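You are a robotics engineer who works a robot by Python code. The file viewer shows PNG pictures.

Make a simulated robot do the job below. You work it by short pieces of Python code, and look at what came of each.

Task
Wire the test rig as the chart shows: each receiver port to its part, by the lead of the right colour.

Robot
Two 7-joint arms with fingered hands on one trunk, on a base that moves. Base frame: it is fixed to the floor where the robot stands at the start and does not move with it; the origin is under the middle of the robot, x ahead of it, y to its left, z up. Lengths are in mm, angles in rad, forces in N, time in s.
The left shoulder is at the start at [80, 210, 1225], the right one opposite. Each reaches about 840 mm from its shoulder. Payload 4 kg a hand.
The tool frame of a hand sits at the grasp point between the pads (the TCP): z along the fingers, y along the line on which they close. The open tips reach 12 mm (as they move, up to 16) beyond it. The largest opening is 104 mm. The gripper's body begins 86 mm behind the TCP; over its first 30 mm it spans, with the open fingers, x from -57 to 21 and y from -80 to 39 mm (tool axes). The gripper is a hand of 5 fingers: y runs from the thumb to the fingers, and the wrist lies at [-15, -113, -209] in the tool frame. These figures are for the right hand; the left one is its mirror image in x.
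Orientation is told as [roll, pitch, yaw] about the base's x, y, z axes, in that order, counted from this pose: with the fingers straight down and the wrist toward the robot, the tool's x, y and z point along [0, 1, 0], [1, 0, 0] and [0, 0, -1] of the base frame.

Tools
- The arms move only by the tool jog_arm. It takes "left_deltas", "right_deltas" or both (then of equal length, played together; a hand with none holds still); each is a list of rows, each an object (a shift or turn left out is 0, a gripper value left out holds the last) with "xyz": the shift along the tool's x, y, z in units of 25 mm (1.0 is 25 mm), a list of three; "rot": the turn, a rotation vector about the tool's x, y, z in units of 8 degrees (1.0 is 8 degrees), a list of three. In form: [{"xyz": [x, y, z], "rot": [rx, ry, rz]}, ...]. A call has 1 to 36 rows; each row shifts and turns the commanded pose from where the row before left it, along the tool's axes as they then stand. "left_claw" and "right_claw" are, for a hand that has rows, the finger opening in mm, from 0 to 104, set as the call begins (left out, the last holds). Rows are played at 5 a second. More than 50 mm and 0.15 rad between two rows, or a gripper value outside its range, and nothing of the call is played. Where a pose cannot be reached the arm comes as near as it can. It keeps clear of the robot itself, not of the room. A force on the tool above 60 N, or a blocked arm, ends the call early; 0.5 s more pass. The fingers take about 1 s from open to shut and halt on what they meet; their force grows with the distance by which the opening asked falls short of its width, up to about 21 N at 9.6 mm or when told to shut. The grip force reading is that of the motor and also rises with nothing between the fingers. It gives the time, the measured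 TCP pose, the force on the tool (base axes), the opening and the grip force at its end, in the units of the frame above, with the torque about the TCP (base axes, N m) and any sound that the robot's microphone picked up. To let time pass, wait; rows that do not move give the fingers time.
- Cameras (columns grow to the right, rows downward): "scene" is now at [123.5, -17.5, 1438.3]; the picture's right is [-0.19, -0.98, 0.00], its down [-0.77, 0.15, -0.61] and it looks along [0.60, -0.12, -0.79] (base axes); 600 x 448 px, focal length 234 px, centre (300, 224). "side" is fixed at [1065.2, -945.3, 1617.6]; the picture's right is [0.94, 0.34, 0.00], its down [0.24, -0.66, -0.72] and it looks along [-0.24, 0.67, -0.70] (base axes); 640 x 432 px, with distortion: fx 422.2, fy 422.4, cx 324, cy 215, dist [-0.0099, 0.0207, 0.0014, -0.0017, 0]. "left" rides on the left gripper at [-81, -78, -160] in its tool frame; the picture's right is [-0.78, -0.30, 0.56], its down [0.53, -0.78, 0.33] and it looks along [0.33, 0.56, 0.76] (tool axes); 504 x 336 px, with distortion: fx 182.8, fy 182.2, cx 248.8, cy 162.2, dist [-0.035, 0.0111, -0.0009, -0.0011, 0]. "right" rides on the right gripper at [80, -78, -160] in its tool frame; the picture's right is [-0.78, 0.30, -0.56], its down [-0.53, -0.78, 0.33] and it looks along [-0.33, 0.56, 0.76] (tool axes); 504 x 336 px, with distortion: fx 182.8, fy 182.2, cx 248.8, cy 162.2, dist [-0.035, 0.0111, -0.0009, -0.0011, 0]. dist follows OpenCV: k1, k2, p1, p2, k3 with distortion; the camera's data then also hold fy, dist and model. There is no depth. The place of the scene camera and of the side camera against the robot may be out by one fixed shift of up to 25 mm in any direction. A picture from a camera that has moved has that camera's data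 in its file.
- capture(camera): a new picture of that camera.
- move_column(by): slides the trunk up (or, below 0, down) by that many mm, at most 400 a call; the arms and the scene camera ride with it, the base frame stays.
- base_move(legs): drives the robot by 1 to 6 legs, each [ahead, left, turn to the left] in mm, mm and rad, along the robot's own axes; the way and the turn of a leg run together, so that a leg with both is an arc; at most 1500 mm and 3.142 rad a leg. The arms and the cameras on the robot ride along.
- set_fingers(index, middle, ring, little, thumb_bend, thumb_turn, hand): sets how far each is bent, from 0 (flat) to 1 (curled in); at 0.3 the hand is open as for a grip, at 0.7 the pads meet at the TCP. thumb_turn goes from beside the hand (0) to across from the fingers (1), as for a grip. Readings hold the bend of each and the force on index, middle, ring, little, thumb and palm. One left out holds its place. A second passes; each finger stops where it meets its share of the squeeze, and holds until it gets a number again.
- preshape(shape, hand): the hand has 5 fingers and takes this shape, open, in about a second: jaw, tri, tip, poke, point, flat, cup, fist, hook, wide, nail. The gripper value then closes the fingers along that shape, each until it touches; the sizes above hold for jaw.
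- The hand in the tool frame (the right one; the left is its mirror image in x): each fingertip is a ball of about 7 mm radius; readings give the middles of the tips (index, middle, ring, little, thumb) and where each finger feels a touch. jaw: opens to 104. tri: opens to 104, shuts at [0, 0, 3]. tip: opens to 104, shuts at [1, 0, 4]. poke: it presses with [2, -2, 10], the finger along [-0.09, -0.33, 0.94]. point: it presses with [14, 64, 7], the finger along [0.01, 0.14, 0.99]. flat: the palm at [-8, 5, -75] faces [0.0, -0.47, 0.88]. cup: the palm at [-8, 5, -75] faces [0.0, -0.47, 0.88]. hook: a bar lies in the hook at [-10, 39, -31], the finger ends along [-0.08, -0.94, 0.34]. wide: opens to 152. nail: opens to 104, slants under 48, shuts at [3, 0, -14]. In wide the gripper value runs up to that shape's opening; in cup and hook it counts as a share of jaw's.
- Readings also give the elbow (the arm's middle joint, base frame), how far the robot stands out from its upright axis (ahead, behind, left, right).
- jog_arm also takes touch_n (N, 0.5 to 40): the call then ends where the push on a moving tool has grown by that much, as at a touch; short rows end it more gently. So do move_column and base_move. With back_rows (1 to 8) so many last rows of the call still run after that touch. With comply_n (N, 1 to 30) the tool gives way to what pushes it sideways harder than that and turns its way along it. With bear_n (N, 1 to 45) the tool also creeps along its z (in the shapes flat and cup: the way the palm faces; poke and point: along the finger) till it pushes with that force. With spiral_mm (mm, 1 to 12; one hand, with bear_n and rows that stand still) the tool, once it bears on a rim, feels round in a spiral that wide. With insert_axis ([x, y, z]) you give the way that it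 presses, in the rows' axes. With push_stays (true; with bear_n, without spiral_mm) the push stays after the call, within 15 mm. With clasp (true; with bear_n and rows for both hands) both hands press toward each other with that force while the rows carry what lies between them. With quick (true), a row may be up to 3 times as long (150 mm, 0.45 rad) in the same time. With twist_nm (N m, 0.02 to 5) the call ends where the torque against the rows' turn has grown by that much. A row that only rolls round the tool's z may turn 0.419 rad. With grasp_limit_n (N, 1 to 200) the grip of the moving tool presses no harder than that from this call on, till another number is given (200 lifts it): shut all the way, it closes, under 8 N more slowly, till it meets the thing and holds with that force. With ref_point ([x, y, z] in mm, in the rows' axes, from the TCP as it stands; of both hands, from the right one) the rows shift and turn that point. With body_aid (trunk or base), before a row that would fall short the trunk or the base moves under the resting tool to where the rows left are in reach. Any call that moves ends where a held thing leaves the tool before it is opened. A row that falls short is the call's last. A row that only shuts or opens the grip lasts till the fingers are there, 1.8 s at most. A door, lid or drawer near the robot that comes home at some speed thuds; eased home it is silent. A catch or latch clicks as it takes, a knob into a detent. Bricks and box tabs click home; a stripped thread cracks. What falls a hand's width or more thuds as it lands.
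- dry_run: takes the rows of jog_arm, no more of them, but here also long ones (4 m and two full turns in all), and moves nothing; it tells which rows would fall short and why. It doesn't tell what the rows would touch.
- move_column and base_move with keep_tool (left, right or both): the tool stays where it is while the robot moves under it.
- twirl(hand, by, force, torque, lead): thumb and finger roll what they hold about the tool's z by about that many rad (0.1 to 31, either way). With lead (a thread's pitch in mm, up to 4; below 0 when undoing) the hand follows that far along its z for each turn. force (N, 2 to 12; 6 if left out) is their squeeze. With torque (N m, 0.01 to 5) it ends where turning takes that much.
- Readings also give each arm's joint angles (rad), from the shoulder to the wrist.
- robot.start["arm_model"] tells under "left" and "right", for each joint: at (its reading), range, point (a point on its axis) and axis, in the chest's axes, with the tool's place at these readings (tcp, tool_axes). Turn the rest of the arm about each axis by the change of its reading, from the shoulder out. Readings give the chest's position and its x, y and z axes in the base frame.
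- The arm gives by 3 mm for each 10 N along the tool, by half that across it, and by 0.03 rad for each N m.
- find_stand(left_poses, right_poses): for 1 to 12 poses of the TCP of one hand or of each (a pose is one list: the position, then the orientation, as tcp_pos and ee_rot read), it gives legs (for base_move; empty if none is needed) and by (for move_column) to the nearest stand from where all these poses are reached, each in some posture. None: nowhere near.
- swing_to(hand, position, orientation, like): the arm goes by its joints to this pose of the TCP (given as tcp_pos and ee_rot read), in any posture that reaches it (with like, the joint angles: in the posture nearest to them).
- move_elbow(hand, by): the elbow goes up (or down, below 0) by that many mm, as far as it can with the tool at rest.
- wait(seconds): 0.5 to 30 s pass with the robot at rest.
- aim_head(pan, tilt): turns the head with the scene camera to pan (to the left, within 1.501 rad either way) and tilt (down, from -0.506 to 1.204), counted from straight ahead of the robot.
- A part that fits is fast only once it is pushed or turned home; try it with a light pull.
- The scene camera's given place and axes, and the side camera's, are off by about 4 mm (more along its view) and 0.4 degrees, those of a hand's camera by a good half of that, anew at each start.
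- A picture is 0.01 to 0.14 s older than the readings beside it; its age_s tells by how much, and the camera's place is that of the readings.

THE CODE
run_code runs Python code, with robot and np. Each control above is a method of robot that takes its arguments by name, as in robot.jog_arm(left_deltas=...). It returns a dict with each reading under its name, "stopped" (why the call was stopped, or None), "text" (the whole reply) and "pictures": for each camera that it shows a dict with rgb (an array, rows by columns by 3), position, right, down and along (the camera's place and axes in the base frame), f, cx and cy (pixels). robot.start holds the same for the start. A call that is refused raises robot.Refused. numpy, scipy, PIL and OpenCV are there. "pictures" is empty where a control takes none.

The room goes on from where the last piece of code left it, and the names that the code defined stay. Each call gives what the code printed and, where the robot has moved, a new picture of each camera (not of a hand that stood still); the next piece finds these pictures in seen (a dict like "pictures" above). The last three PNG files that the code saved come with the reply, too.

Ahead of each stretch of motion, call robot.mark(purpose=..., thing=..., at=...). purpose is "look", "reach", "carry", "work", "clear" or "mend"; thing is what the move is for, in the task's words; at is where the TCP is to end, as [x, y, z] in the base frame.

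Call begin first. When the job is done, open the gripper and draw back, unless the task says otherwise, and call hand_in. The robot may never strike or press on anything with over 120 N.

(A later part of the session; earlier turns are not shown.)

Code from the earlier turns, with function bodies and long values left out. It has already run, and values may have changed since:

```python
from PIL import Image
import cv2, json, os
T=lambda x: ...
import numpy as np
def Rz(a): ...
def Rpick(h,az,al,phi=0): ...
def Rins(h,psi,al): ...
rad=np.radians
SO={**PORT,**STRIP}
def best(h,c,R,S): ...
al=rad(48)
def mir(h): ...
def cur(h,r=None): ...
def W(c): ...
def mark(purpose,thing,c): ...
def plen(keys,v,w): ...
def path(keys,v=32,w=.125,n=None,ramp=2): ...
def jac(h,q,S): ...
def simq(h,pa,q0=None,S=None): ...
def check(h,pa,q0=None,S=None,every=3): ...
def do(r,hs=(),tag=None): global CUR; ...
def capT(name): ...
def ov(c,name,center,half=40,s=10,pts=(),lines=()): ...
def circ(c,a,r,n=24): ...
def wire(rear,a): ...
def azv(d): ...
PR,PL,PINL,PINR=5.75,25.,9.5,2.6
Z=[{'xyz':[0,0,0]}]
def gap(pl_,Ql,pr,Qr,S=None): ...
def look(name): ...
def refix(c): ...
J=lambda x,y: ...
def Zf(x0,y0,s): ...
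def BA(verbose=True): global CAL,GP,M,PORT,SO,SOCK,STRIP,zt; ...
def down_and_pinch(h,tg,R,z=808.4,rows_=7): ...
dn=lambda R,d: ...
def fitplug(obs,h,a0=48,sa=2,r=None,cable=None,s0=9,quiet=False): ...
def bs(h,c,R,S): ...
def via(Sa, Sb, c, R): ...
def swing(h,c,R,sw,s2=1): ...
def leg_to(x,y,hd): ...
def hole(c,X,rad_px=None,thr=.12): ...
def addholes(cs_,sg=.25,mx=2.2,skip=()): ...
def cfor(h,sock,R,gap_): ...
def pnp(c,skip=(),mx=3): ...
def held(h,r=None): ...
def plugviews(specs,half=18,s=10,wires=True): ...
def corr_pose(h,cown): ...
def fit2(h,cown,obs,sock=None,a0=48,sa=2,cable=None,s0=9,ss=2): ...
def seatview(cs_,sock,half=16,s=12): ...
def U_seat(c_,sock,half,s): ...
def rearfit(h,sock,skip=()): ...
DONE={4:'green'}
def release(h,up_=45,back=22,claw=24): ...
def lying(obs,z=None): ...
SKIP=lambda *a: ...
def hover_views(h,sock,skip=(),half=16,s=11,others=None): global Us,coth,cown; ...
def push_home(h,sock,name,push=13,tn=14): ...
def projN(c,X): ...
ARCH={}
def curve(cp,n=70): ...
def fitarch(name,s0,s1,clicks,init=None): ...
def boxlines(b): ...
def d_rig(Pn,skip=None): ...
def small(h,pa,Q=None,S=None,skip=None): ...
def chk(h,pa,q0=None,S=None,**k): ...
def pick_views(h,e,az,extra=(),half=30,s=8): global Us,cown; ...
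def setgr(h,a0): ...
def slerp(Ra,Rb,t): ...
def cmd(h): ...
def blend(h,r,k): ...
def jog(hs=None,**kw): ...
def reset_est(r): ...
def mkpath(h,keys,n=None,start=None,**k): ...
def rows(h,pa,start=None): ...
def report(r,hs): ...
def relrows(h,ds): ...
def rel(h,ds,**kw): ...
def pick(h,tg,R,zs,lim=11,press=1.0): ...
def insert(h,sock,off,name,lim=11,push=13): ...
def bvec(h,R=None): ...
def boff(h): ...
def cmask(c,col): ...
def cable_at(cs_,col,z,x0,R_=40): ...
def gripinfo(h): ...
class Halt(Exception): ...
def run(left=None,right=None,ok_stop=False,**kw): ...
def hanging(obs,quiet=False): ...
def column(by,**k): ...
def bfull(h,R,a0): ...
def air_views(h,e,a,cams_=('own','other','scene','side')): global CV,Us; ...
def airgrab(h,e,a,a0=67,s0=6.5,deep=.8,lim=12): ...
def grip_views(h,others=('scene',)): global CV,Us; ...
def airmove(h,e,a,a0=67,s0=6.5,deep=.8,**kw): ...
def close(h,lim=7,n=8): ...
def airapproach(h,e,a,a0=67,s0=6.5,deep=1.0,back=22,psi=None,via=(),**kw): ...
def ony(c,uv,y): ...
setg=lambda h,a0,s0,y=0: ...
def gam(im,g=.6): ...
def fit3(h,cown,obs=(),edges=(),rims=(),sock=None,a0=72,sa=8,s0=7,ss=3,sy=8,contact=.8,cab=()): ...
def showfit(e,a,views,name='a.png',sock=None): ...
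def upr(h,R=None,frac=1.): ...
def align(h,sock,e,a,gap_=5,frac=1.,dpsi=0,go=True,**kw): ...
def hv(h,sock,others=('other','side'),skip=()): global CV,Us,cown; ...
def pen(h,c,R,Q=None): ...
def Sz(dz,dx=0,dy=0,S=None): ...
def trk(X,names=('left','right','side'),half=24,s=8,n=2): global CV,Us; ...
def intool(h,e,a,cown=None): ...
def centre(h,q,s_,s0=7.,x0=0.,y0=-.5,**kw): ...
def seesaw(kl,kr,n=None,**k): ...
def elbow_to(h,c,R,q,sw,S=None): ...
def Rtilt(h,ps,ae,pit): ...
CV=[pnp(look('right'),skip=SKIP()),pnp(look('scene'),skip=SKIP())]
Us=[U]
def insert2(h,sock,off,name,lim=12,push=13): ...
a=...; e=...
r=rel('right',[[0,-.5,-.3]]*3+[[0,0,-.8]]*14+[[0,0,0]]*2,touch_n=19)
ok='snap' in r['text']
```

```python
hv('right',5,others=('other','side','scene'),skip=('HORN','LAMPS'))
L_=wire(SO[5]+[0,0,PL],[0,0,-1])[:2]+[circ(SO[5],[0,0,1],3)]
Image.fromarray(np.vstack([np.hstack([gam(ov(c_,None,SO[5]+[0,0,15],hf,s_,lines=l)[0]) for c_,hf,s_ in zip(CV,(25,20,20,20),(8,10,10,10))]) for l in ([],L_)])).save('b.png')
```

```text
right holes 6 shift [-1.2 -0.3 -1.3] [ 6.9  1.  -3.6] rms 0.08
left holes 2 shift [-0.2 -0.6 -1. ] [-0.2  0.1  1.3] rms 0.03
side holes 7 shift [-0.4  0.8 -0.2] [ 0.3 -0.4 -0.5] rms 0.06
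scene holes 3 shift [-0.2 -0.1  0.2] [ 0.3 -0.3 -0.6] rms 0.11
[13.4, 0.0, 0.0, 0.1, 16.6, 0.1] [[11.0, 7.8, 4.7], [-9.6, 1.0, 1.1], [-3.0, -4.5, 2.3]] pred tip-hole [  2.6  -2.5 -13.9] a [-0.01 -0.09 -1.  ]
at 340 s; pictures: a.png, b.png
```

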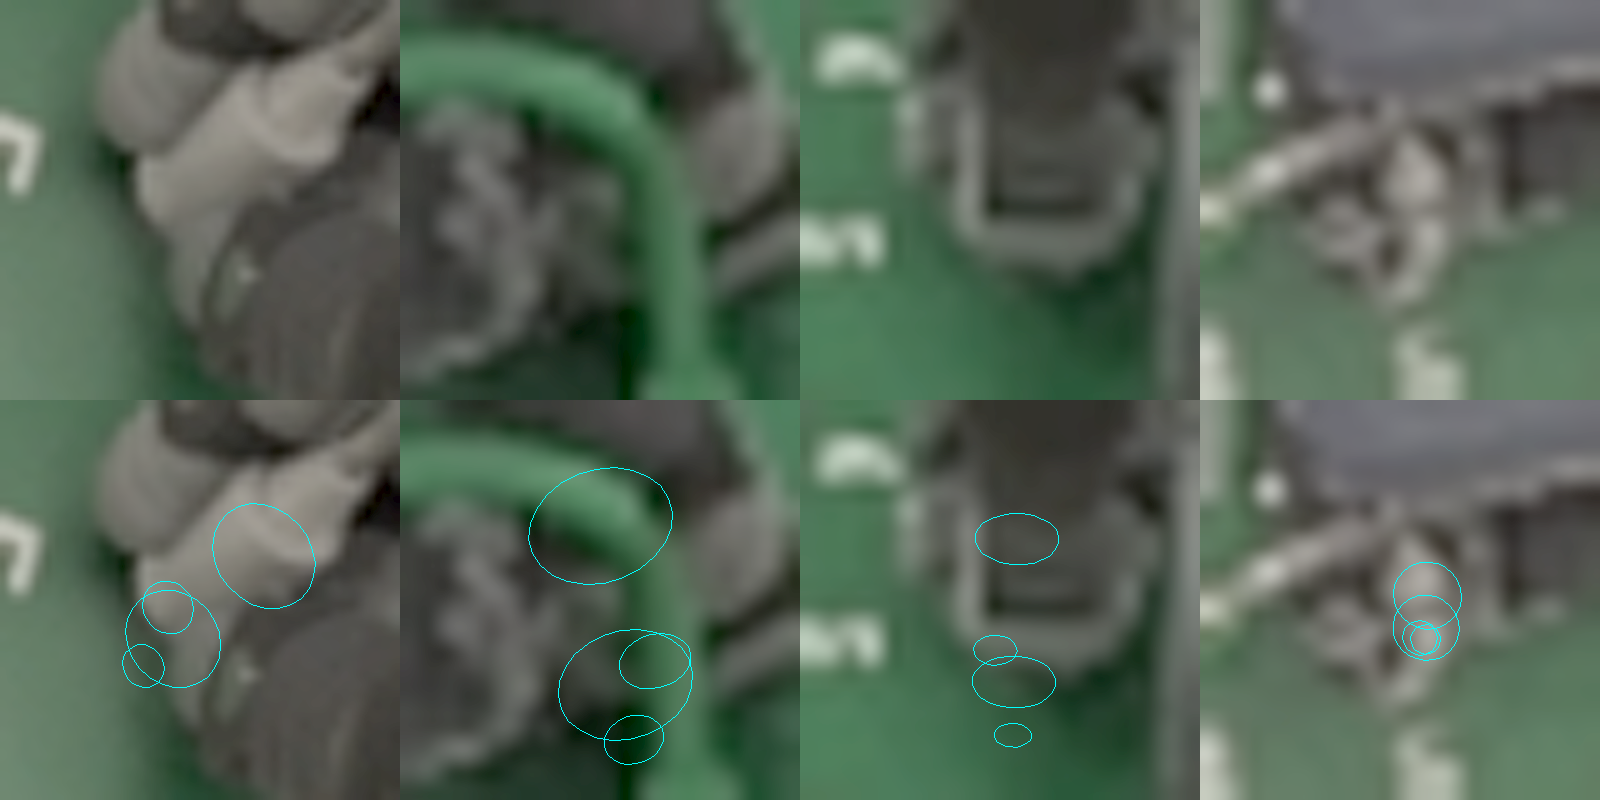

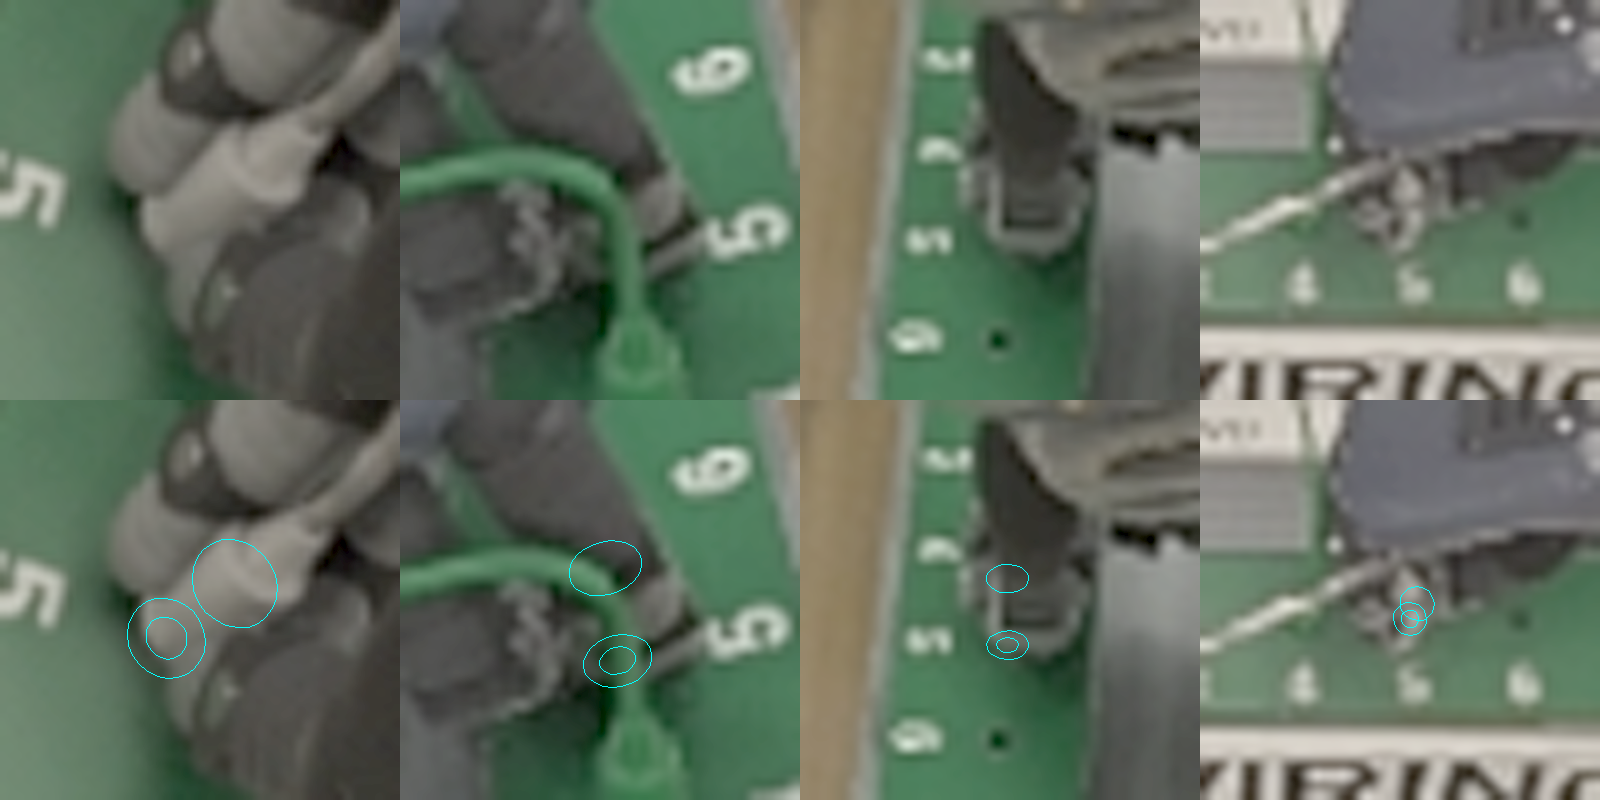

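```python
r=rel('right',[[-.5,-.5,.2]]*4+[[0,0,0]]*3)
ok='snap' in r['text'];print(ok)
if ok: DONE[5]='white'
gripinfo('right')
def seat2(cs_,sock,name='a.png'):
    L_=wire(SO[sock]+[0,0,PL],[0,0,-1])[:2]+[circ(SO[sock],[0,0,1],3)];top=[];bot=[]
    for c_ in cs_:
        try: c_=pnp(c_,skip=SKIP(sock))
        except Exception: pass
        k=c_['f']/np.linalg.norm(T(c_['position'])-SO[sock]);hf=25 if k>.75 else 12;s_=200//hf
        top.append(cv2.resize(gam(ov(c_,None,SO[sock]+[0,0,15],hf,s_)[0]),(400,400)));bot.append(cv2.resize(gam(ov(c_,None,SO[sock]+[0,0,15],hf,s_,lines=L_)[0]),(400,400)))
    Image.fromarray(np.vstack([np.hstack(top),np.hstack(bot)])).save(name)
seat2([look('right'),look('side'),look('scene')],5)
```

```text
right c [ 705.8 -371.   833.2] sw 90 jm 0.19 armcl 57 F [-0.2 -0.5  7.2] w 0.0 ff [12.8, 13.2]
NOTE ['heard: snap']
True
  tips [[11.0, 7.8, 4.7], [-9.6, 1.0, 1.1], [-3.0, -4.5, 2.3]] touch [[7.0, 7.0, 4.5], None, None, None, [-1.3, -0.9, 3.1]] [12.8, 0.0, 0.0, 0.0, 13.2, 0.0]
right holes 4 shift [-1.   1.9 -1.2] [ 3.2  1.7 -1.8] rms 0.08
side holes 8 shift [-0.5  0.7 -0.3] [ 0.2 -0.6 -0.4] rms 0.06
scene holes 4 shift [-0.1 -0.   0.2] [ 0.1 -0.   0.4] rms 0.04
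at 341 s; pictures: scene, right, side, a.png
```

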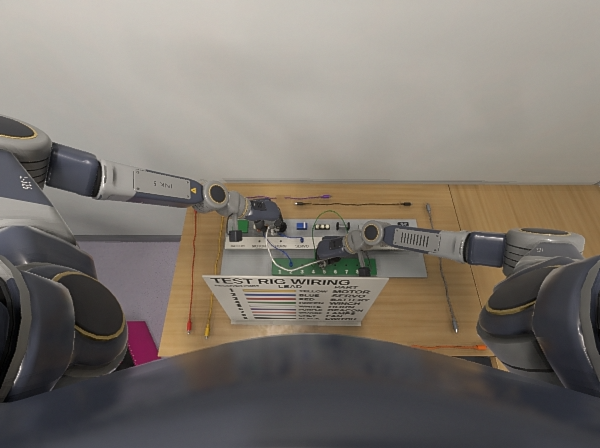

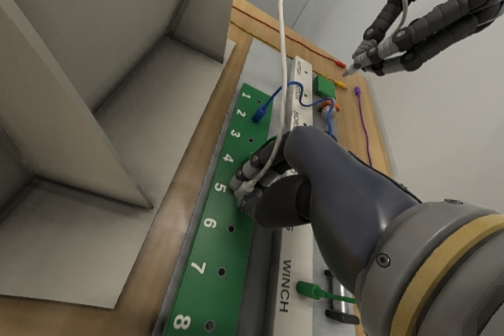

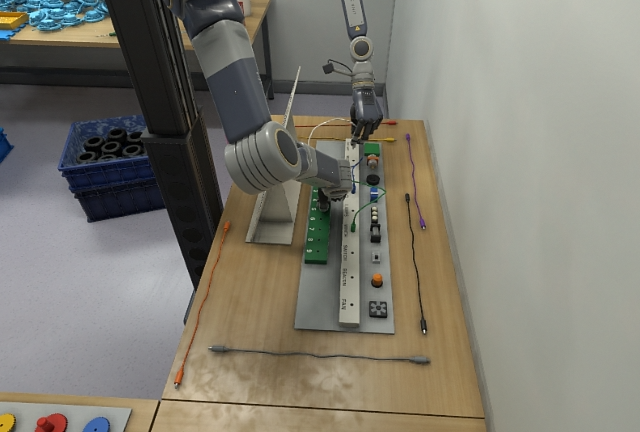

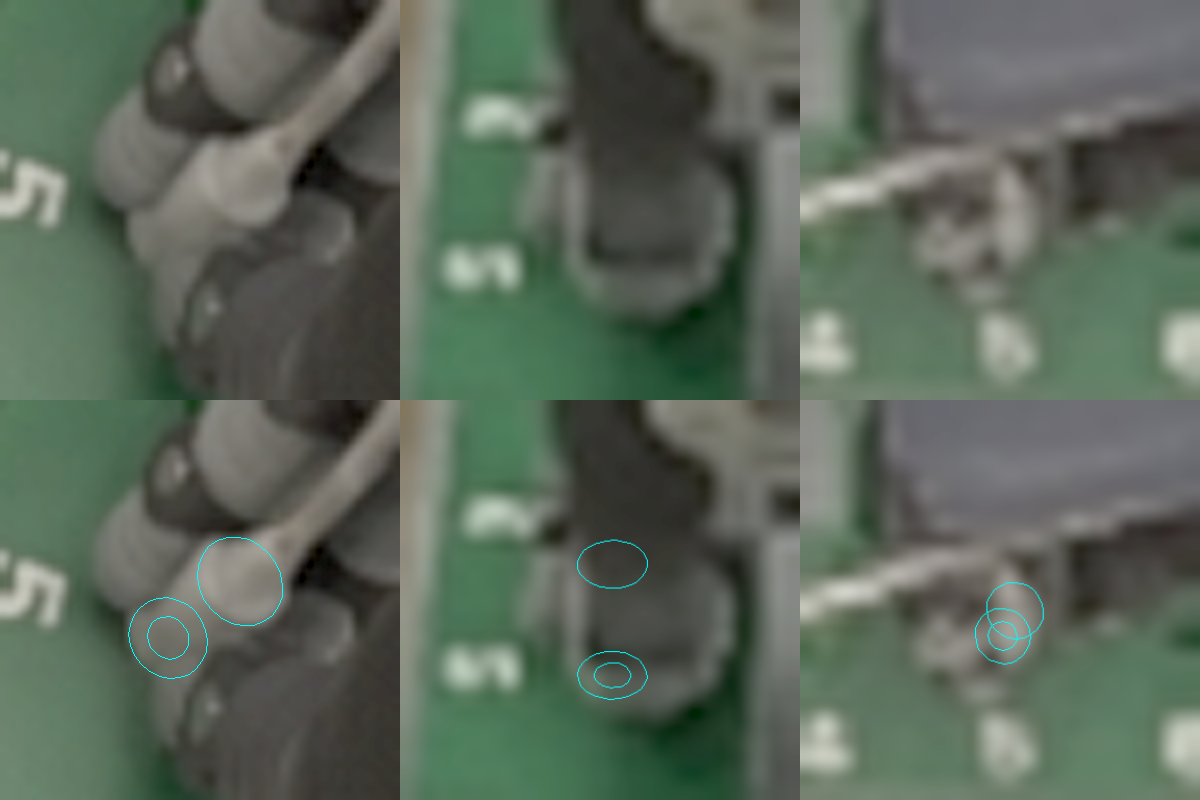

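```python
cr,Rr=cur('right');b=bvec('right');cRw=np.array([835,-385,975.]);RRw=Rins('right',rad(70),rad(78))
pr=[(cr,Rr)]*3+mkpath('right',[(cr-b*10+[0,0,10],Rr),(cr-b*22+[0,-4,45],Rr),(np.array([770,-385,945.]),Rr),(cRw,RRw)],start=(cr,Rr),v=20)
Qr=chk('right',pr)
mark('clear','white lead',cRw)
r=run(right=pr,right_claw=26)
cR=pnp(look('right'),skip=SKIP());cL=pnp(look('left'),skip=SKIP());cc,R=cur('left');sd=look('side')
o=[ov(cL,None,cc+[0,0,-6],20,12),ov(cR,None,cc+[0,0,-10],20,12),ov(sd,None,cc+[0,0,-10],12,20)];Us=[x[1] for x in o];Image.fromarray(gam(np.hstack([x[0] for x in o]))).save('a.png')
```

```text
right n 16 armcl 58 handcl -3 jm 0.2 err 0.0 sw [90, 90, 93, 94, 93, 93] qend [ 0.87  1.17 -2.08  1.47  1.9  -0.63 -0.84]
  rig 0@0 table 38 {'green': '-3@0'}
right c [ 836.  -387.1  973.4] sw 93 jm 0.48 armcl 149 F [-0.8  0.1  0.6] w 26.5 ff [0.1, 0.1]
  err {'right': [1.0, -2.1, -1.6]}
right holes 5 shift [ 0.2  0.3 -0. ] [ 4.4 -2.7 -1.9] rms 0.06
left holes 11 shift [-0.2  0.1 -1.6] [-3.6 -0.   1.5] rms 0.05
at 345 s; pictures: scene, right, side, a.png
```

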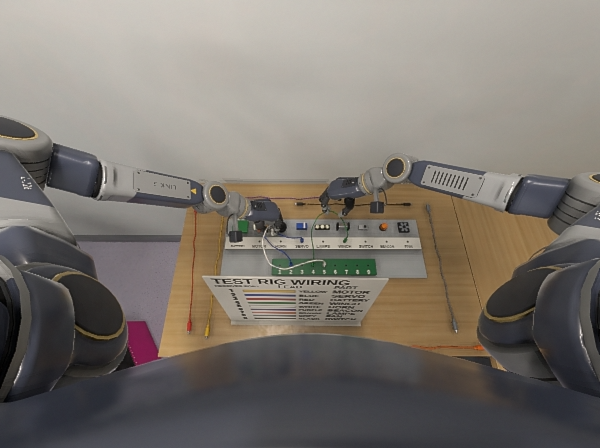

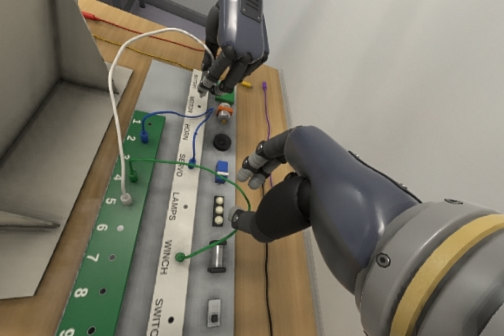

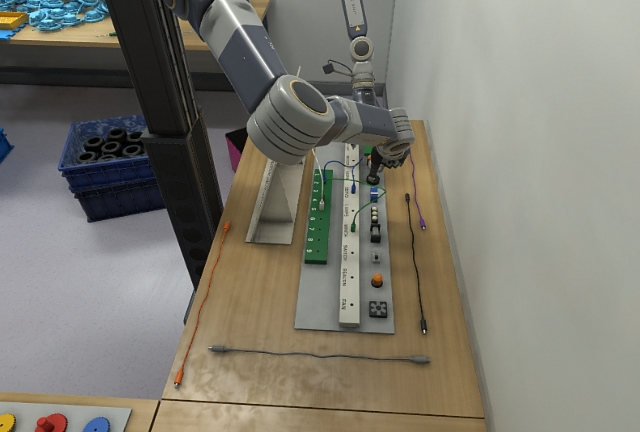

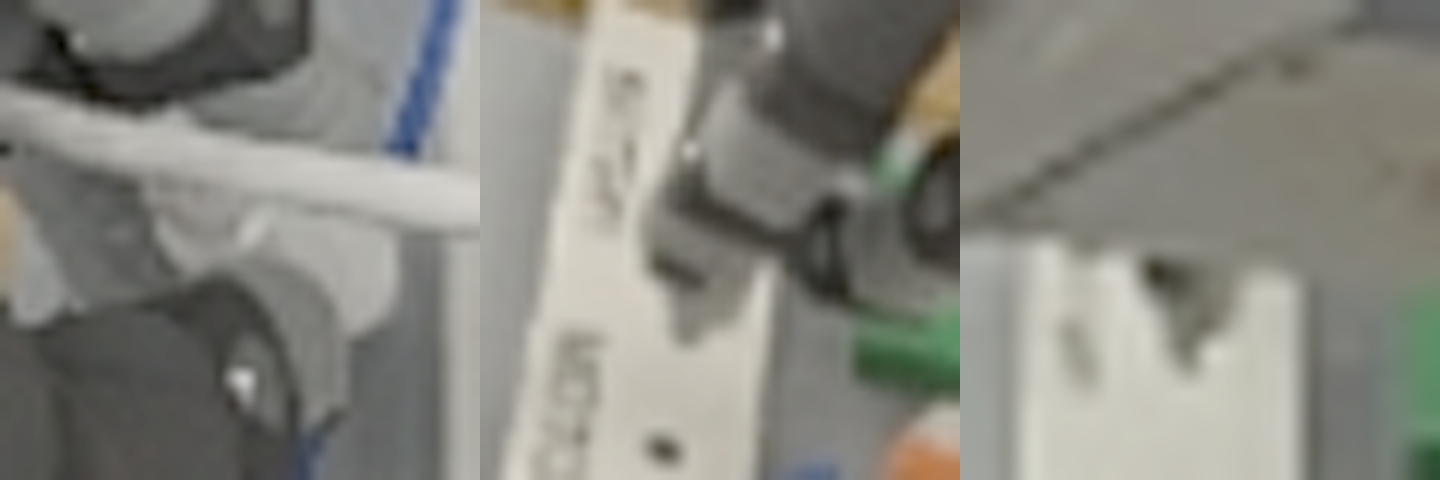

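```python
sd=pnp(sd,skip=SKIP())
e,a=fit3('left',cL,obs=[(cL,Us[0](212,212),0,.5),(cR,Us[1](209,339),PL+PINL,.5),(sd,Us[2](226,368),PL+PINL,.7)],edges=[(cR,Us[1](268,278),.4),(cL,Us[0](350,225),.5)],rims=[(cL,Us[0](399,280),PL,.3),(cL,Us[0](378,322),PL,.4)],a0=80,sa=4,s0=7.1,ss=1.2,sy=5)
fitarch('blue',2,'SERVO',[(cR,np.array([(144,130),(146,116),(165,111),(190,117),(205,115),(211,109),(204,121),(194,133),(193,152)])),(sd,np.array([(325,168),(328,161),(345,162),(360,162),(357,163),(352,173),(353,183)])),(cL,np.array([(330,160),(318,168),(305,190),(290,220),(268,242),(257,232),(268,190),(273,160)]))],init=[60,100,40])
print(ARCH['blue'][::2].round(0).astype(int).tolist())
```

```text
side holes 9 shift [-0.6  0.9 -0.6] [ 0.2 -0.6 -0.2] rms 0.07
left alpha 82.9 ay -3.7 s 6.5 rear(tool) [-2.5  0.8 -2.8] a [-0.07  0.04 -1.  ] tip-hole  sd [0.4 0.7 0.6] 
  res [ 0.5 -1.2 -0.5  0.1  0.  -0.1 -1.2 -1.1  0.8 -0.6  2.4  0.8 -0.8 -0.5  0.7 -0.7]
blue rms px 1.3 [[710, -250, 881], [731, -231, 889], [767, -194, 851], [801, -164, 829], [824, -148, 834], [832, -147, 845], [818, -167, 857], [797, -216, 866]]
[[705, -253, 848], [706, -252, 865], [710, -250, 881], [716, -245, 891], [725, -237, 892], [737, -224, 883], [752, -210, 867], [767, -194, 851], [781, -180, 837], [795, -169, 831], [806, -160, 829], [816, -153, 830], [824, -148, 834], [830, -146, 838], [832, -146, 843], [831, -149, 848], [826, -156, 853], [818, -167, 857], [809, -182, 861], [800, -203, 864], [795, -229, 867], [792, -257, 867], [792, -279, 862], [792, -290, 851]]
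at 345 s; pictures: none, as the robot has not moved
```

```python
cl,Rl=cmd('left');R2=upr('left',Rins('left',rad(70),rad(82)));cH=cfor('left','HORN',R2,6)
pa=mkpath('left',[(cH+[-9,8,45],R2),(cH+[-9,7,16],R2),(cH+[-2,2,5],R2),(cH,R2)],v=9,ramp=1.5);Q=chk('left',pa)
mark('carry','white lead to HORN',cH)
r=run(left=pa)
hv('left','HORN',others=('other','side','scene'))
```

```text
left n 11 armcl 92 handcl 46 jm 0.11 err 0.0 sw [116, 110, 105, 103] qend [ 0.76  0.96 -2.35  1.27 -0.86  0.25  1.78]
  rig 41@10 table 64 {'blue': '-2@8'}
left c [ 790.8 -213.6  856.7] sw 105 jm 0.2 armcl 91 F [-0.3 -0.1  0.2] w 0.9 ff [7.4, 7.6]
  err {'left': [-1.8, 0.2, -0.3]}
left holes 8 shift [ 0.2  0.9 -1.3] [-0.9 -1.8 -0.3] rms 0.05
right holes 5 shift [-0.9  0.3  0.1] [ 6.   1.5 -0.4] rms 0.1
side holes 8 shift [-0.5  0.9 -0.6] [ 0.2 -0.5 -0.1] rms 0.07
scene holes 10 shift [ 0.1 -0.1 -0.1] [-0.1 -0.2 -0.1] rms 0.03
[7.4, 5.8, 0.0, 0.0, 7.6, 0.1] [[-10.3, 5.8, 4.3], [8.4, 4.5, 3.3], [1.2, -9.4, 2.1]] pred tip-hole [-1.9  0.9  4.2] a [ 0.  0. -1.]
at 347 s; pictures: scene, left, side, a.png
```

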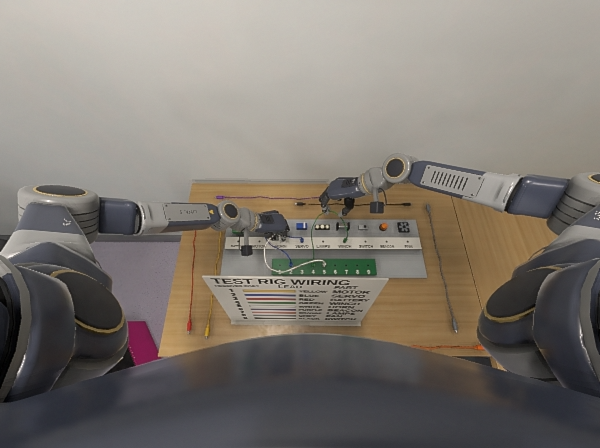

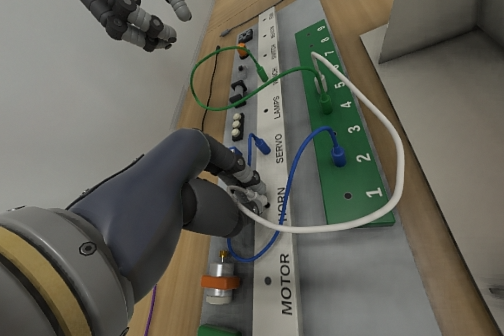

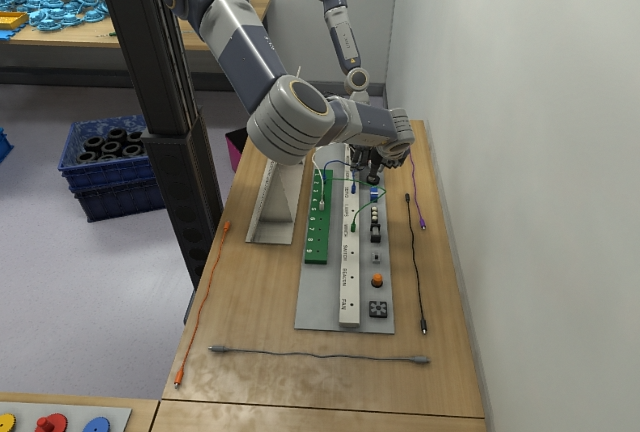

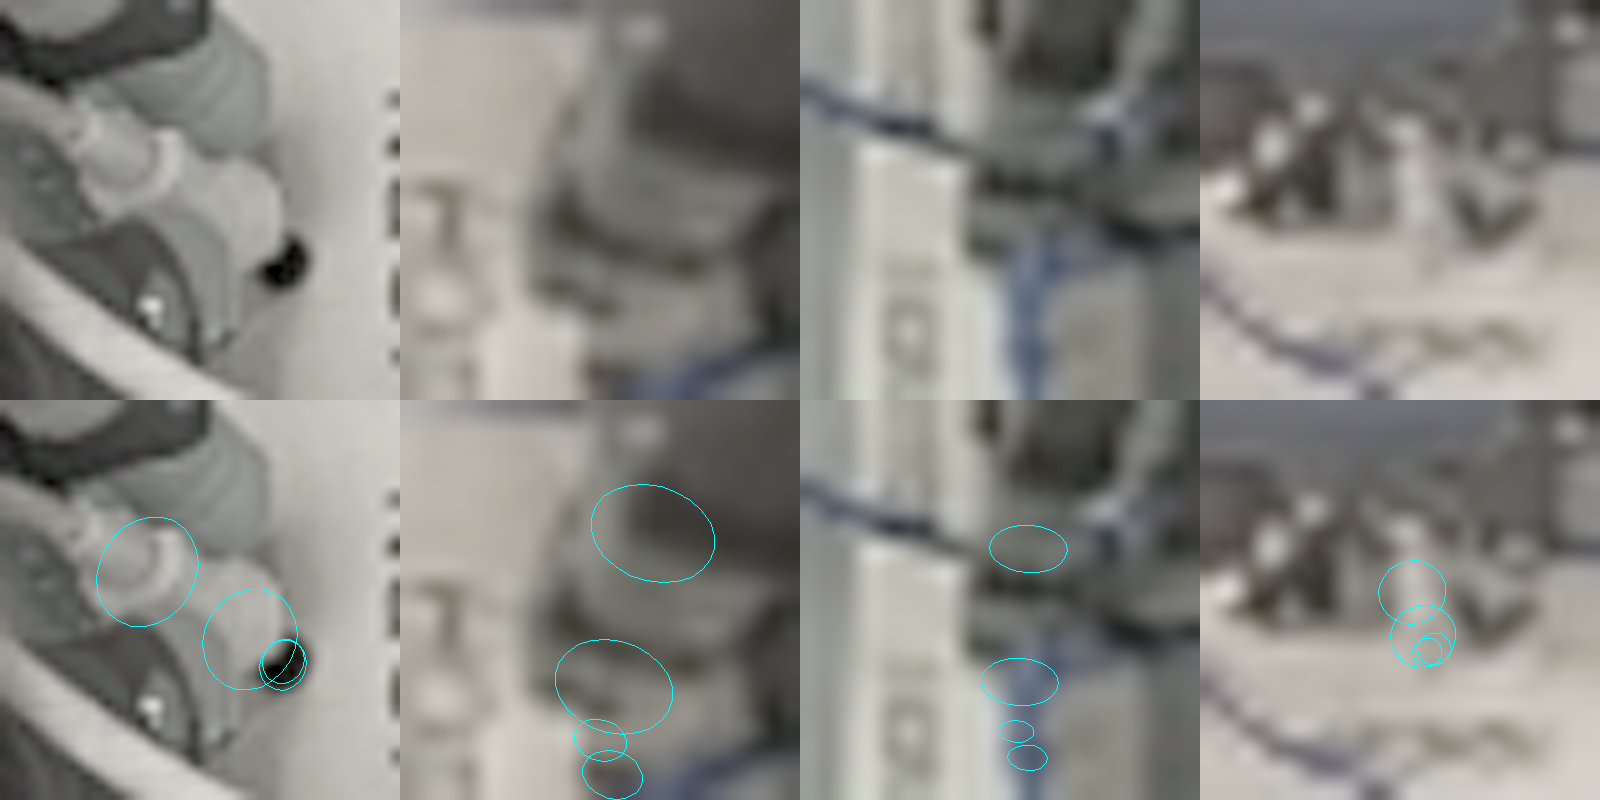

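```python
gripinfo('left')
e,a=fit3('left',cown,obs=[(CV[0],Us[0](128,162),0,.4)],edges=[(CV[0],Us[0](205,152),.6)],rims=[(CV[0],Us[0](284,205),PL,.3),(CV[0],Us[0](262,167),PL,.3),(CV[0],Us[0](262,252),PL,.4),(CV[0],Us[0](182,165),0,.4),(CV[0],Us[0](125,216),0,.4)],cab=[(CV[0],Us[0](78,130),.6)],sock='HORN',a0=81,sa=4,s0=7,ss=1.5,sy=6)
showfit(e,a,[(CV[0],20,10),(CV[1],10,20),(CV[2],10,20),(CV[3],10,20)],'a.png','HORN')
```

```text
tips [[-10.3, 5.8, 4.3], [8.4, 4.5, 3.3], [1.2, -9.4, 2.1]] touch [[-6.8, 5.3, 3.7], [3.9, 1.6, 4.4], None, None, [-1.6, -3.0, 2.4]] [7.4, 5.8, 0.0, 0.0, 7.6, 0.1]
left alpha 84.5 ay 0.1 s 7.5 rear(tool) [-1.8  2.1 -3.9] a [-0.   -0.07 -1.  ] tip-hole [-0.8 -2.5  5.4] sd [0.6 0.6 1. ] 
  res [ 0.7 -0.5 -2.4  0.5  0.3  0.4 -0.3  0.2 -0.2  1.4 -0.5 -0.2  0.3  0.9  0. ]
at 347 s; pictures: a.png
```

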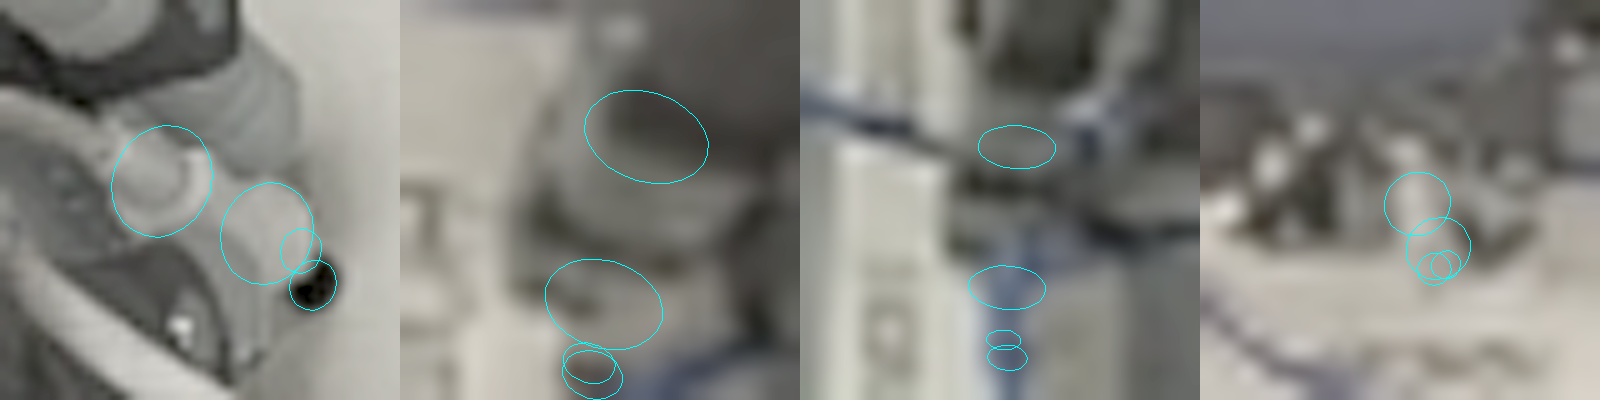

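```python
def seat(h,sock,name,first=9.,tries=4):
    n=int(np.ceil(first/1.));r=rel(h,[[0,0,-first/n]]*n+[[0,0,0]]*3,hs=())
    for k in range(tries+1):
        F=T(r[h+'_ft_force']);sn='snap' in r['text'];print('  push F',F.round(1),'z %.1f'%cur(h)[0][2],r[h+'_finger forces'],'SNAP' if sn else '',r['stopped'] or '')
        if sn: DONE[sock]=name;return True
        if r['stopped'] or k==tries: return False
        lat=F[:2]*.6;nl=np.linalg.norm(lat);lat=lat*min(1,2.2/max(nl,1e-6)) if nl>.45 else lat*0
        dz=-np.clip((11.5+k-F[2])*.6,0,4)
        r=rel(h,[np.r_[lat,dz]/4]*4+[[0,0,0]]*3,hs=())
def insert3(h,sock,off,name,lim=12):
    mark('work',name+' lead into %s'%(('port %d'%sock) if isinstance(sock,int) else sock),SO[sock]+[0,0,14])
    off=np.array(off,float);n=max(2,int(np.ceil(np.linalg.norm(off[:2])/1.5)));d1=max(off[2]-3.5,0)
    d2=off[2]-d1+4.5;m=int(np.ceil(d2/1.));cc,R=cur(h)
    r=jog(hs=(),**{h+'_deltas':relrows(h,[[-off[0]/n,-off[1]/n,-d1/n]]*n+[[0,0,-d2/m]]*m)},touch_n=4,grasp_limit_n=lim)
    c2,_=cur(h);depth=cc[2]-c2[2]-off[2];F=T(r[h+'_ft_force']);print('stage 1: stopped',r['stopped'],'depth %.1f'%depth,'F',F.round(1),r[h+'_finger forces'])
    if r['stopped'] and (depth<2.5 or 'touch' not in r['stopped']): return False
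    return seat(h,sock,name,first=8+max(0,4.5-depth)-max(F[2],0)*.4)
ok=insert3('left','HORN',[-.7,-1.7,5.8],'white');gripinfo('left')
seat2([look('left'),look('right'),look('scene')],'HORN')
```

```text
NOTE ['stopped in row 10 (left hand): touch']
stage 1: stopped stopped in row 10 (left hand): the force on the tool changed by as much as was asked; the commanded pose now lies on the row's line, as far along as the tool got depth 2.4 F [-1.  -0.3 -1.6] [9.3, 7.3, 0.0, 0.1, 10.6, 0.1]
  tips [[-10.4, 6.9, 5.0], [9.4, 2.9, 3.8], [1.2, -9.3, 3.5]] touch [[-7.2, 4.8, 4.5], [4.5, 1.2, 3.8], None, None, [0.0, -3.3, 2.1]] [9.3, 7.3, 0.0, 0.1, 10.6, 0.1]
left holes 7 shift [-0.3 -1.4 -1.6] [-1.7 -1.4  0.9] rms 0.04
right holes 5 shift [-0.9  0.3  0.1] [ 6.   1.4 -0.3] rms 0.09
scene holes 10 shift [ 0. -0.  0.] [-0.2 -0.2 -0. ] rms 0.03
at 350 s; pictures: scene, left, side, a.png
```

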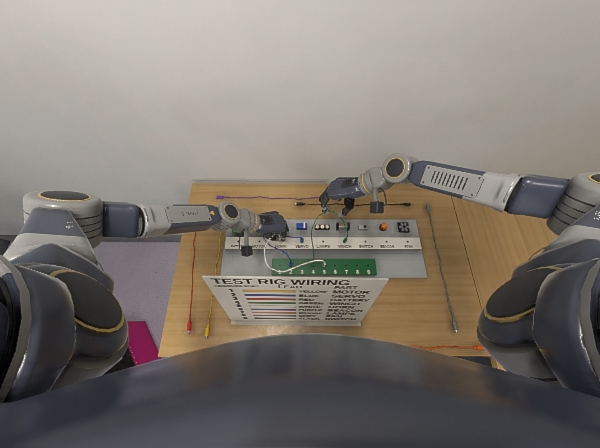

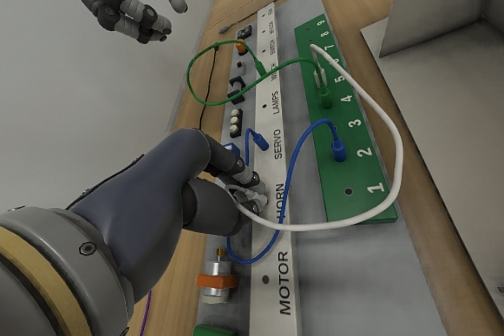

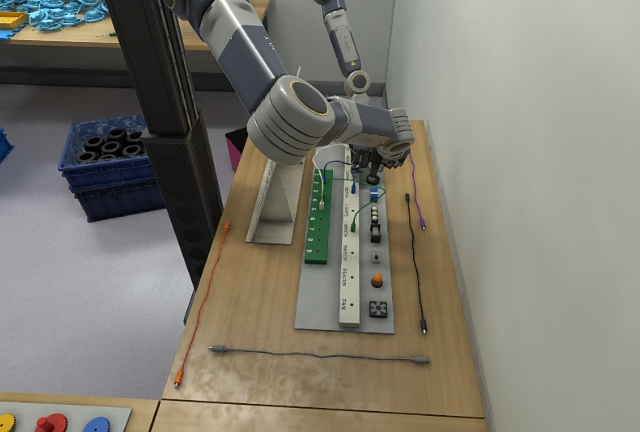

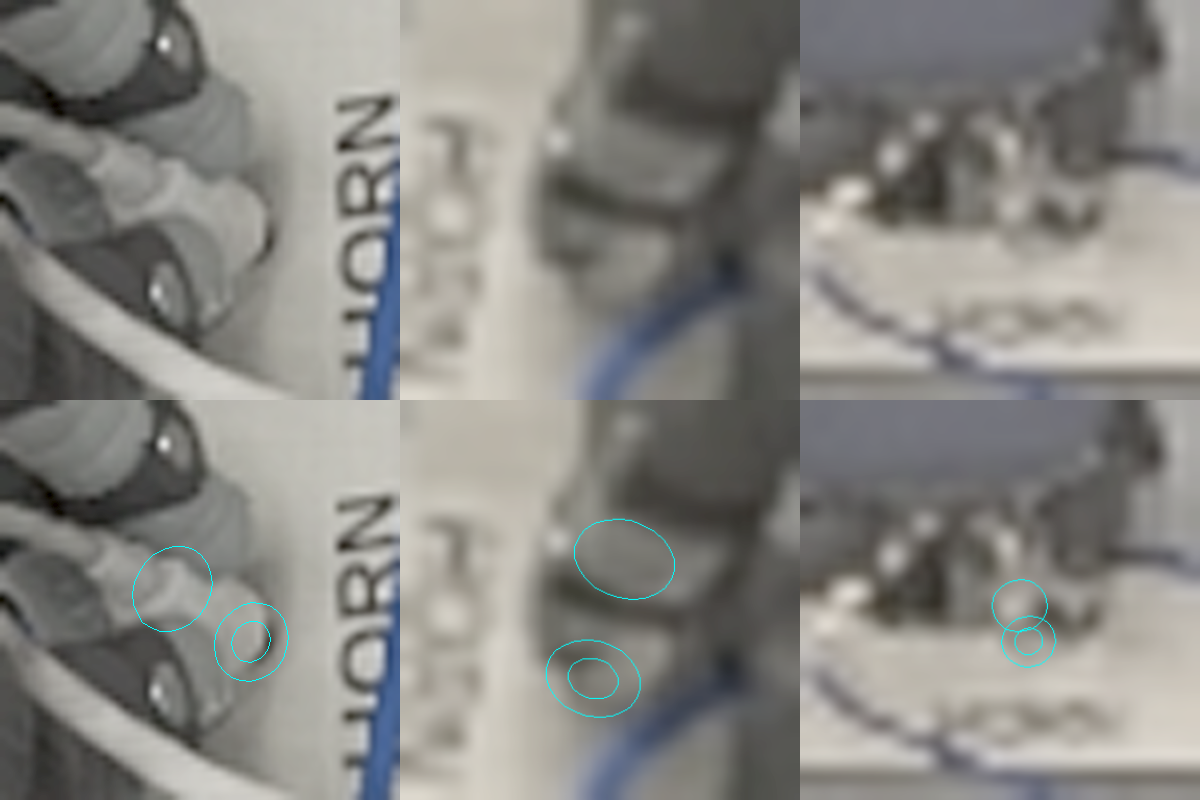

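```python
r=rel('left',[[-.3,-.5,-.4]]*2,hs=());ok=seat('left','HORN','white',first=9);gripinfo('left')
seat2([look('left'),look('right'),look('scene')],'HORN')
```

```text
NOTE ['heard: snap']
  push F [-2.1  2.2  8.8] z 842.3 [10.0, 4.8, 0.0, 0.0, 13.0, 0.0] SNAP 
  tips [[-10.4, 6.9, 5.0], [9.9, -0.7, 1.3], [2.1, -7.3, 2.4]] touch [[-6.4, 5.6, 2.9], [4.8, 2.2, -0.4], None, None, [0.8, -2.0, 2.8]] [10.0, 4.8, 0.0, 0.0, 13.0, 0.0]
left holes 7 shift [ 0.3  0.6 -1.1] [-1.6 -1.1 -0.5] rms 0.03
right holes 4 shift [-1.2  0.2 -0.2] [ 6.1  0.5 -0.4] rms 0.07
scene holes 10 shift [-0.1 -0.1  0.1] [ 0.1 -0.1  0.2] rms 0.02
at 353 s; pictures: scene, left, side, a.png
```

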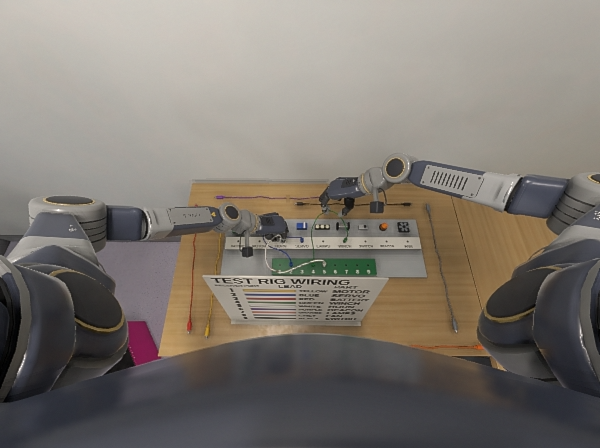

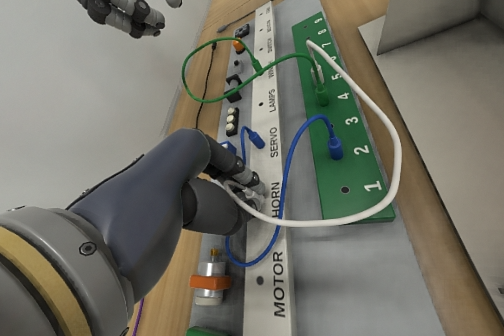

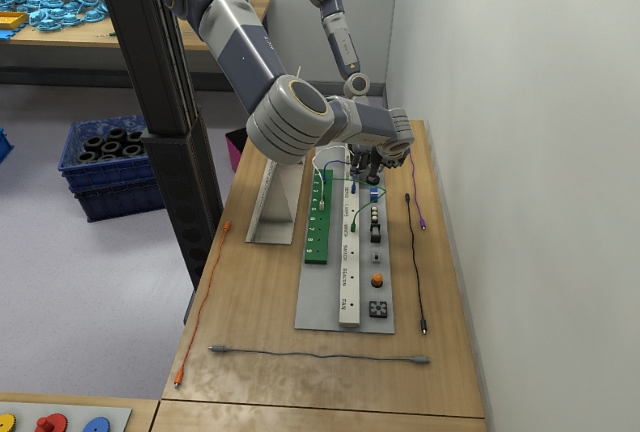

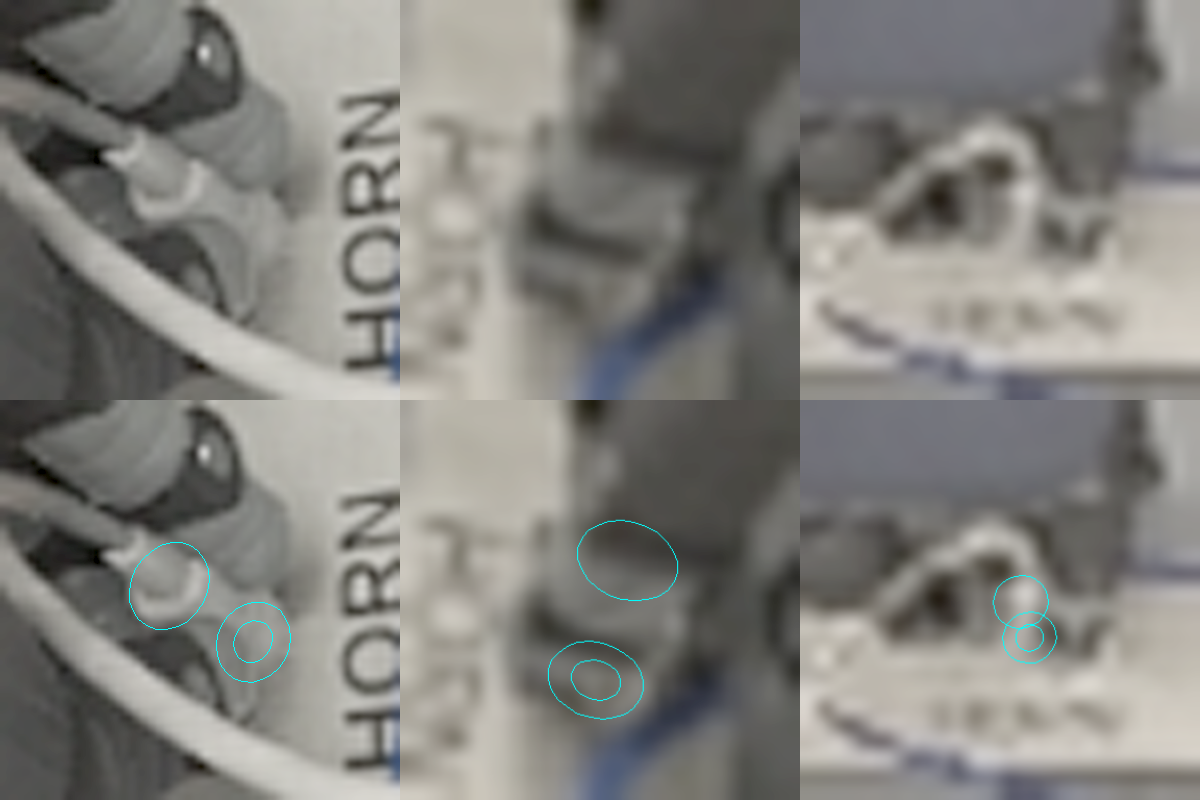

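```python
sd=pnp(look('side'),skip=SKIP());sc=pnp(look('scene'),skip=SKIP());cR=pnp(look('right'),skip=SKIP())
o=[ov(c_,None,X,14,12,pts=[X]) for X in ([914,10,806.3],[928,118,806.3]) for c_ in (sc,cR)];Us=[x[1] for x in o];Image.fromarray(np.hstack([x[0] for x in o])).save('a.png')
cl,Rl=cur('left');b=bvec('left');Rp=Rpick('left',rad(0),al,rad(-4));cY=np.array([909,10,830.])
pl=[(cl,Rl)]*3+mkpath('left',[(cl-b*10+[0,0,10],Rl),(cl-b*24+[0,6,45],Rl),(np.array([850,-165,935.]),Rl),(np.array([895,-40,915.]),slerp(Rl,Rp,.75)),(cY+[0,0,25],Rp),(cY,Rp)],start=(cl,Rl),v=26)
Q=chk('left',pl);print(Q[::4].round(2))
for az,end in ((0,(962,-235,1222)),(30,(955,-200,1222)),(-25,(958,-265,1222))):
    R2=Rz(rad(az))@Rp
    p1=mkpath('left',[(cY+[3,0,10],Rp),(np.array([930,12,1000.]),Rp),(np.array([950,10,1200.]),slerp(Rp,R2,.3)),(np.array([960,-60,1226.]),slerp(Rp,R2,.6)),(np.array(end,float),R2)],start=(cY-[0,0,21],Rp),v=25);Q1=chk('left',p1,q0=Q[-1]);print(az,Q1[:,1].max())
```

```text
side holes 8 shift [-0.5  1.  -0.6] [ 0.3 -0.5 -0.2] rms 0.07
scene holes 10 shift [-0.1 -0.1  0.1] [ 0.1 -0.1  0.3] rms 0.02
right holes 4 shift [-1.2  0.1 -0.2] [ 5.9  0.5 -0.5] rms 0.07
left n 22 armcl 85 handcl 53 jm 0.24 err 0.0 sw [100, 104, 102, 80, 43, 33] qend [ 1.25  0.57 -1.64  0.63 -0.81  0.9  -0.07]
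  rig 12@0 table 30 {'blue': '-3@0'}
[[ 0.76  0.91 -2.33  1.2  -0.83  0.28  1.7 ]
 [ 0.75  0.97 -2.32  1.23 -0.82  0.3   1.74]
 [ 0.8   1.2  -2.28  1.35 -0.77  0.41  1.81]
 [ 1.05  1.12 -2.21  1.35 -0.88  0.42  1.43]
 [ 1.45  0.8  -2.02  1.21 -0.97  0.6   0.6 ]
 [ 1.28  0.58 -1.66  0.67 -0.82  0.89 -0.04]]
left n 28 armcl 100 handcl 80 jm 0.09 err 0.0 sw [34, 47, 66, 82, 109, 139] qend [ 0.56  2.07 -2.29  1.92 -0.65 -0.31  1.68]
  rig 11@0 table 15 {}
0 2.0744626217848148
left n 27 armcl 100 handcl 77 jm -0.01 err 0.0 sw [33, 44, 62, 85, 141, 147] qend [ 0.31  2.16 -2.36  2.05  0.27 -0.83  1.33]
  rig 11@0 table 15 {}
30 2.173909790556148
left n 29 armcl 100 handcl 77 jm 0.34 err 0.0 sw [36, 51, 69, 80, 86, 94] qend [ 0.79  1.51 -1.74  1.68 -0.92  0.49  1.27]
  rig 12@0 table 15 {}
-25 1.5128092494132879
at 353 s; pictures: a.png
```

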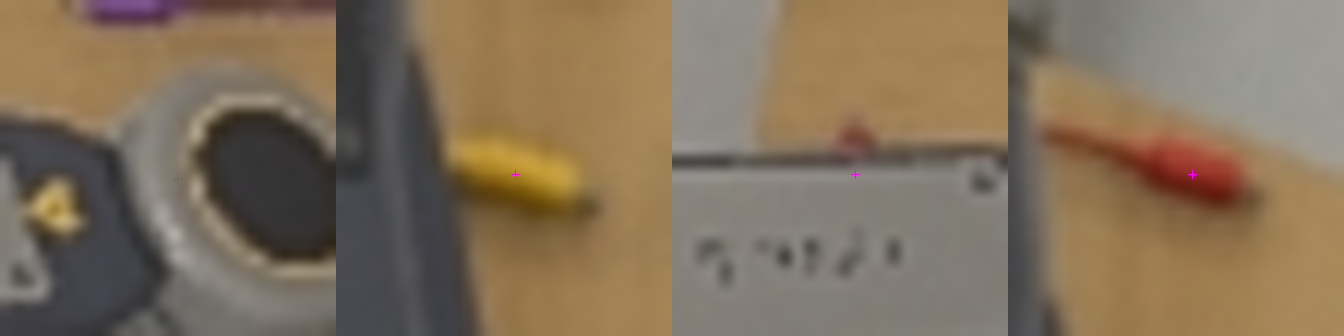

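```python
r=rel('left',[[-.4,.4,-.8]]*3+Z*0,hs=());print(T(r['left_ft_force']).round(1))
cl,Rl=cur('left');b=bvec('left');cV=np.array([860,-150,945.])
pl=[(cl,Rl)]*3+mkpath('left',[(cl-b*8+[0,0,12],Rl),(cl-b*24+[0,6,48],Rl),(cV,slerp(Rl,Rp,.1))],start=(cl,Rl),v=22)
mark('clear','white lead',cV);r=run(left=pl,left_claw=26)
mark('reach','yellow lead',[909,10,809])
r=do(robot.preshape(shape='tip',hand='left'),[])
pl=mkpath('left',[(np.array([897,-35,915.]),slerp(Rl,Rp,.75)),(cY+[0,0,25],Rp),(cY,Rp)],v=26);Q=chk('left',pl)
r=run(left=pl,left_claw=24)
eY=np.array([901.5,10,806.3]);pick_views('left',eY,0,[look('right')])
```

```text
[-0.4  2.6 11. ]
left c [ 859.7 -148.   943.8] sw 103 jm 0.28 armcl 168 F [-0.9 -0.1  0.1] w 25.6 ff [0.0, 0.1]
  err {'left': [-0.3, 2.0, -1.2]}
left n 12 armcl 114 handcl 95 jm 0.3 err 0.0 sw [90, 63, 37, 33] qend [ 1.25  0.57 -1.64  0.63 -0.8   0.9  -0.07]
  rig 23@11 table 30 {}
left c [909.4  11.2 830.6] sw 33 jm 0.6 armcl 114 F [ 0.1 -0.4 -0.4] w 22.6 ff [0.0, 0.0]
  err {'left': [0.4, 1.2, 0.6]}
[[0.5, 18.7, 4.2], [0.1, -19.6, 3.2]]
at 361 s; pictures: scene, left, side, a.png
```

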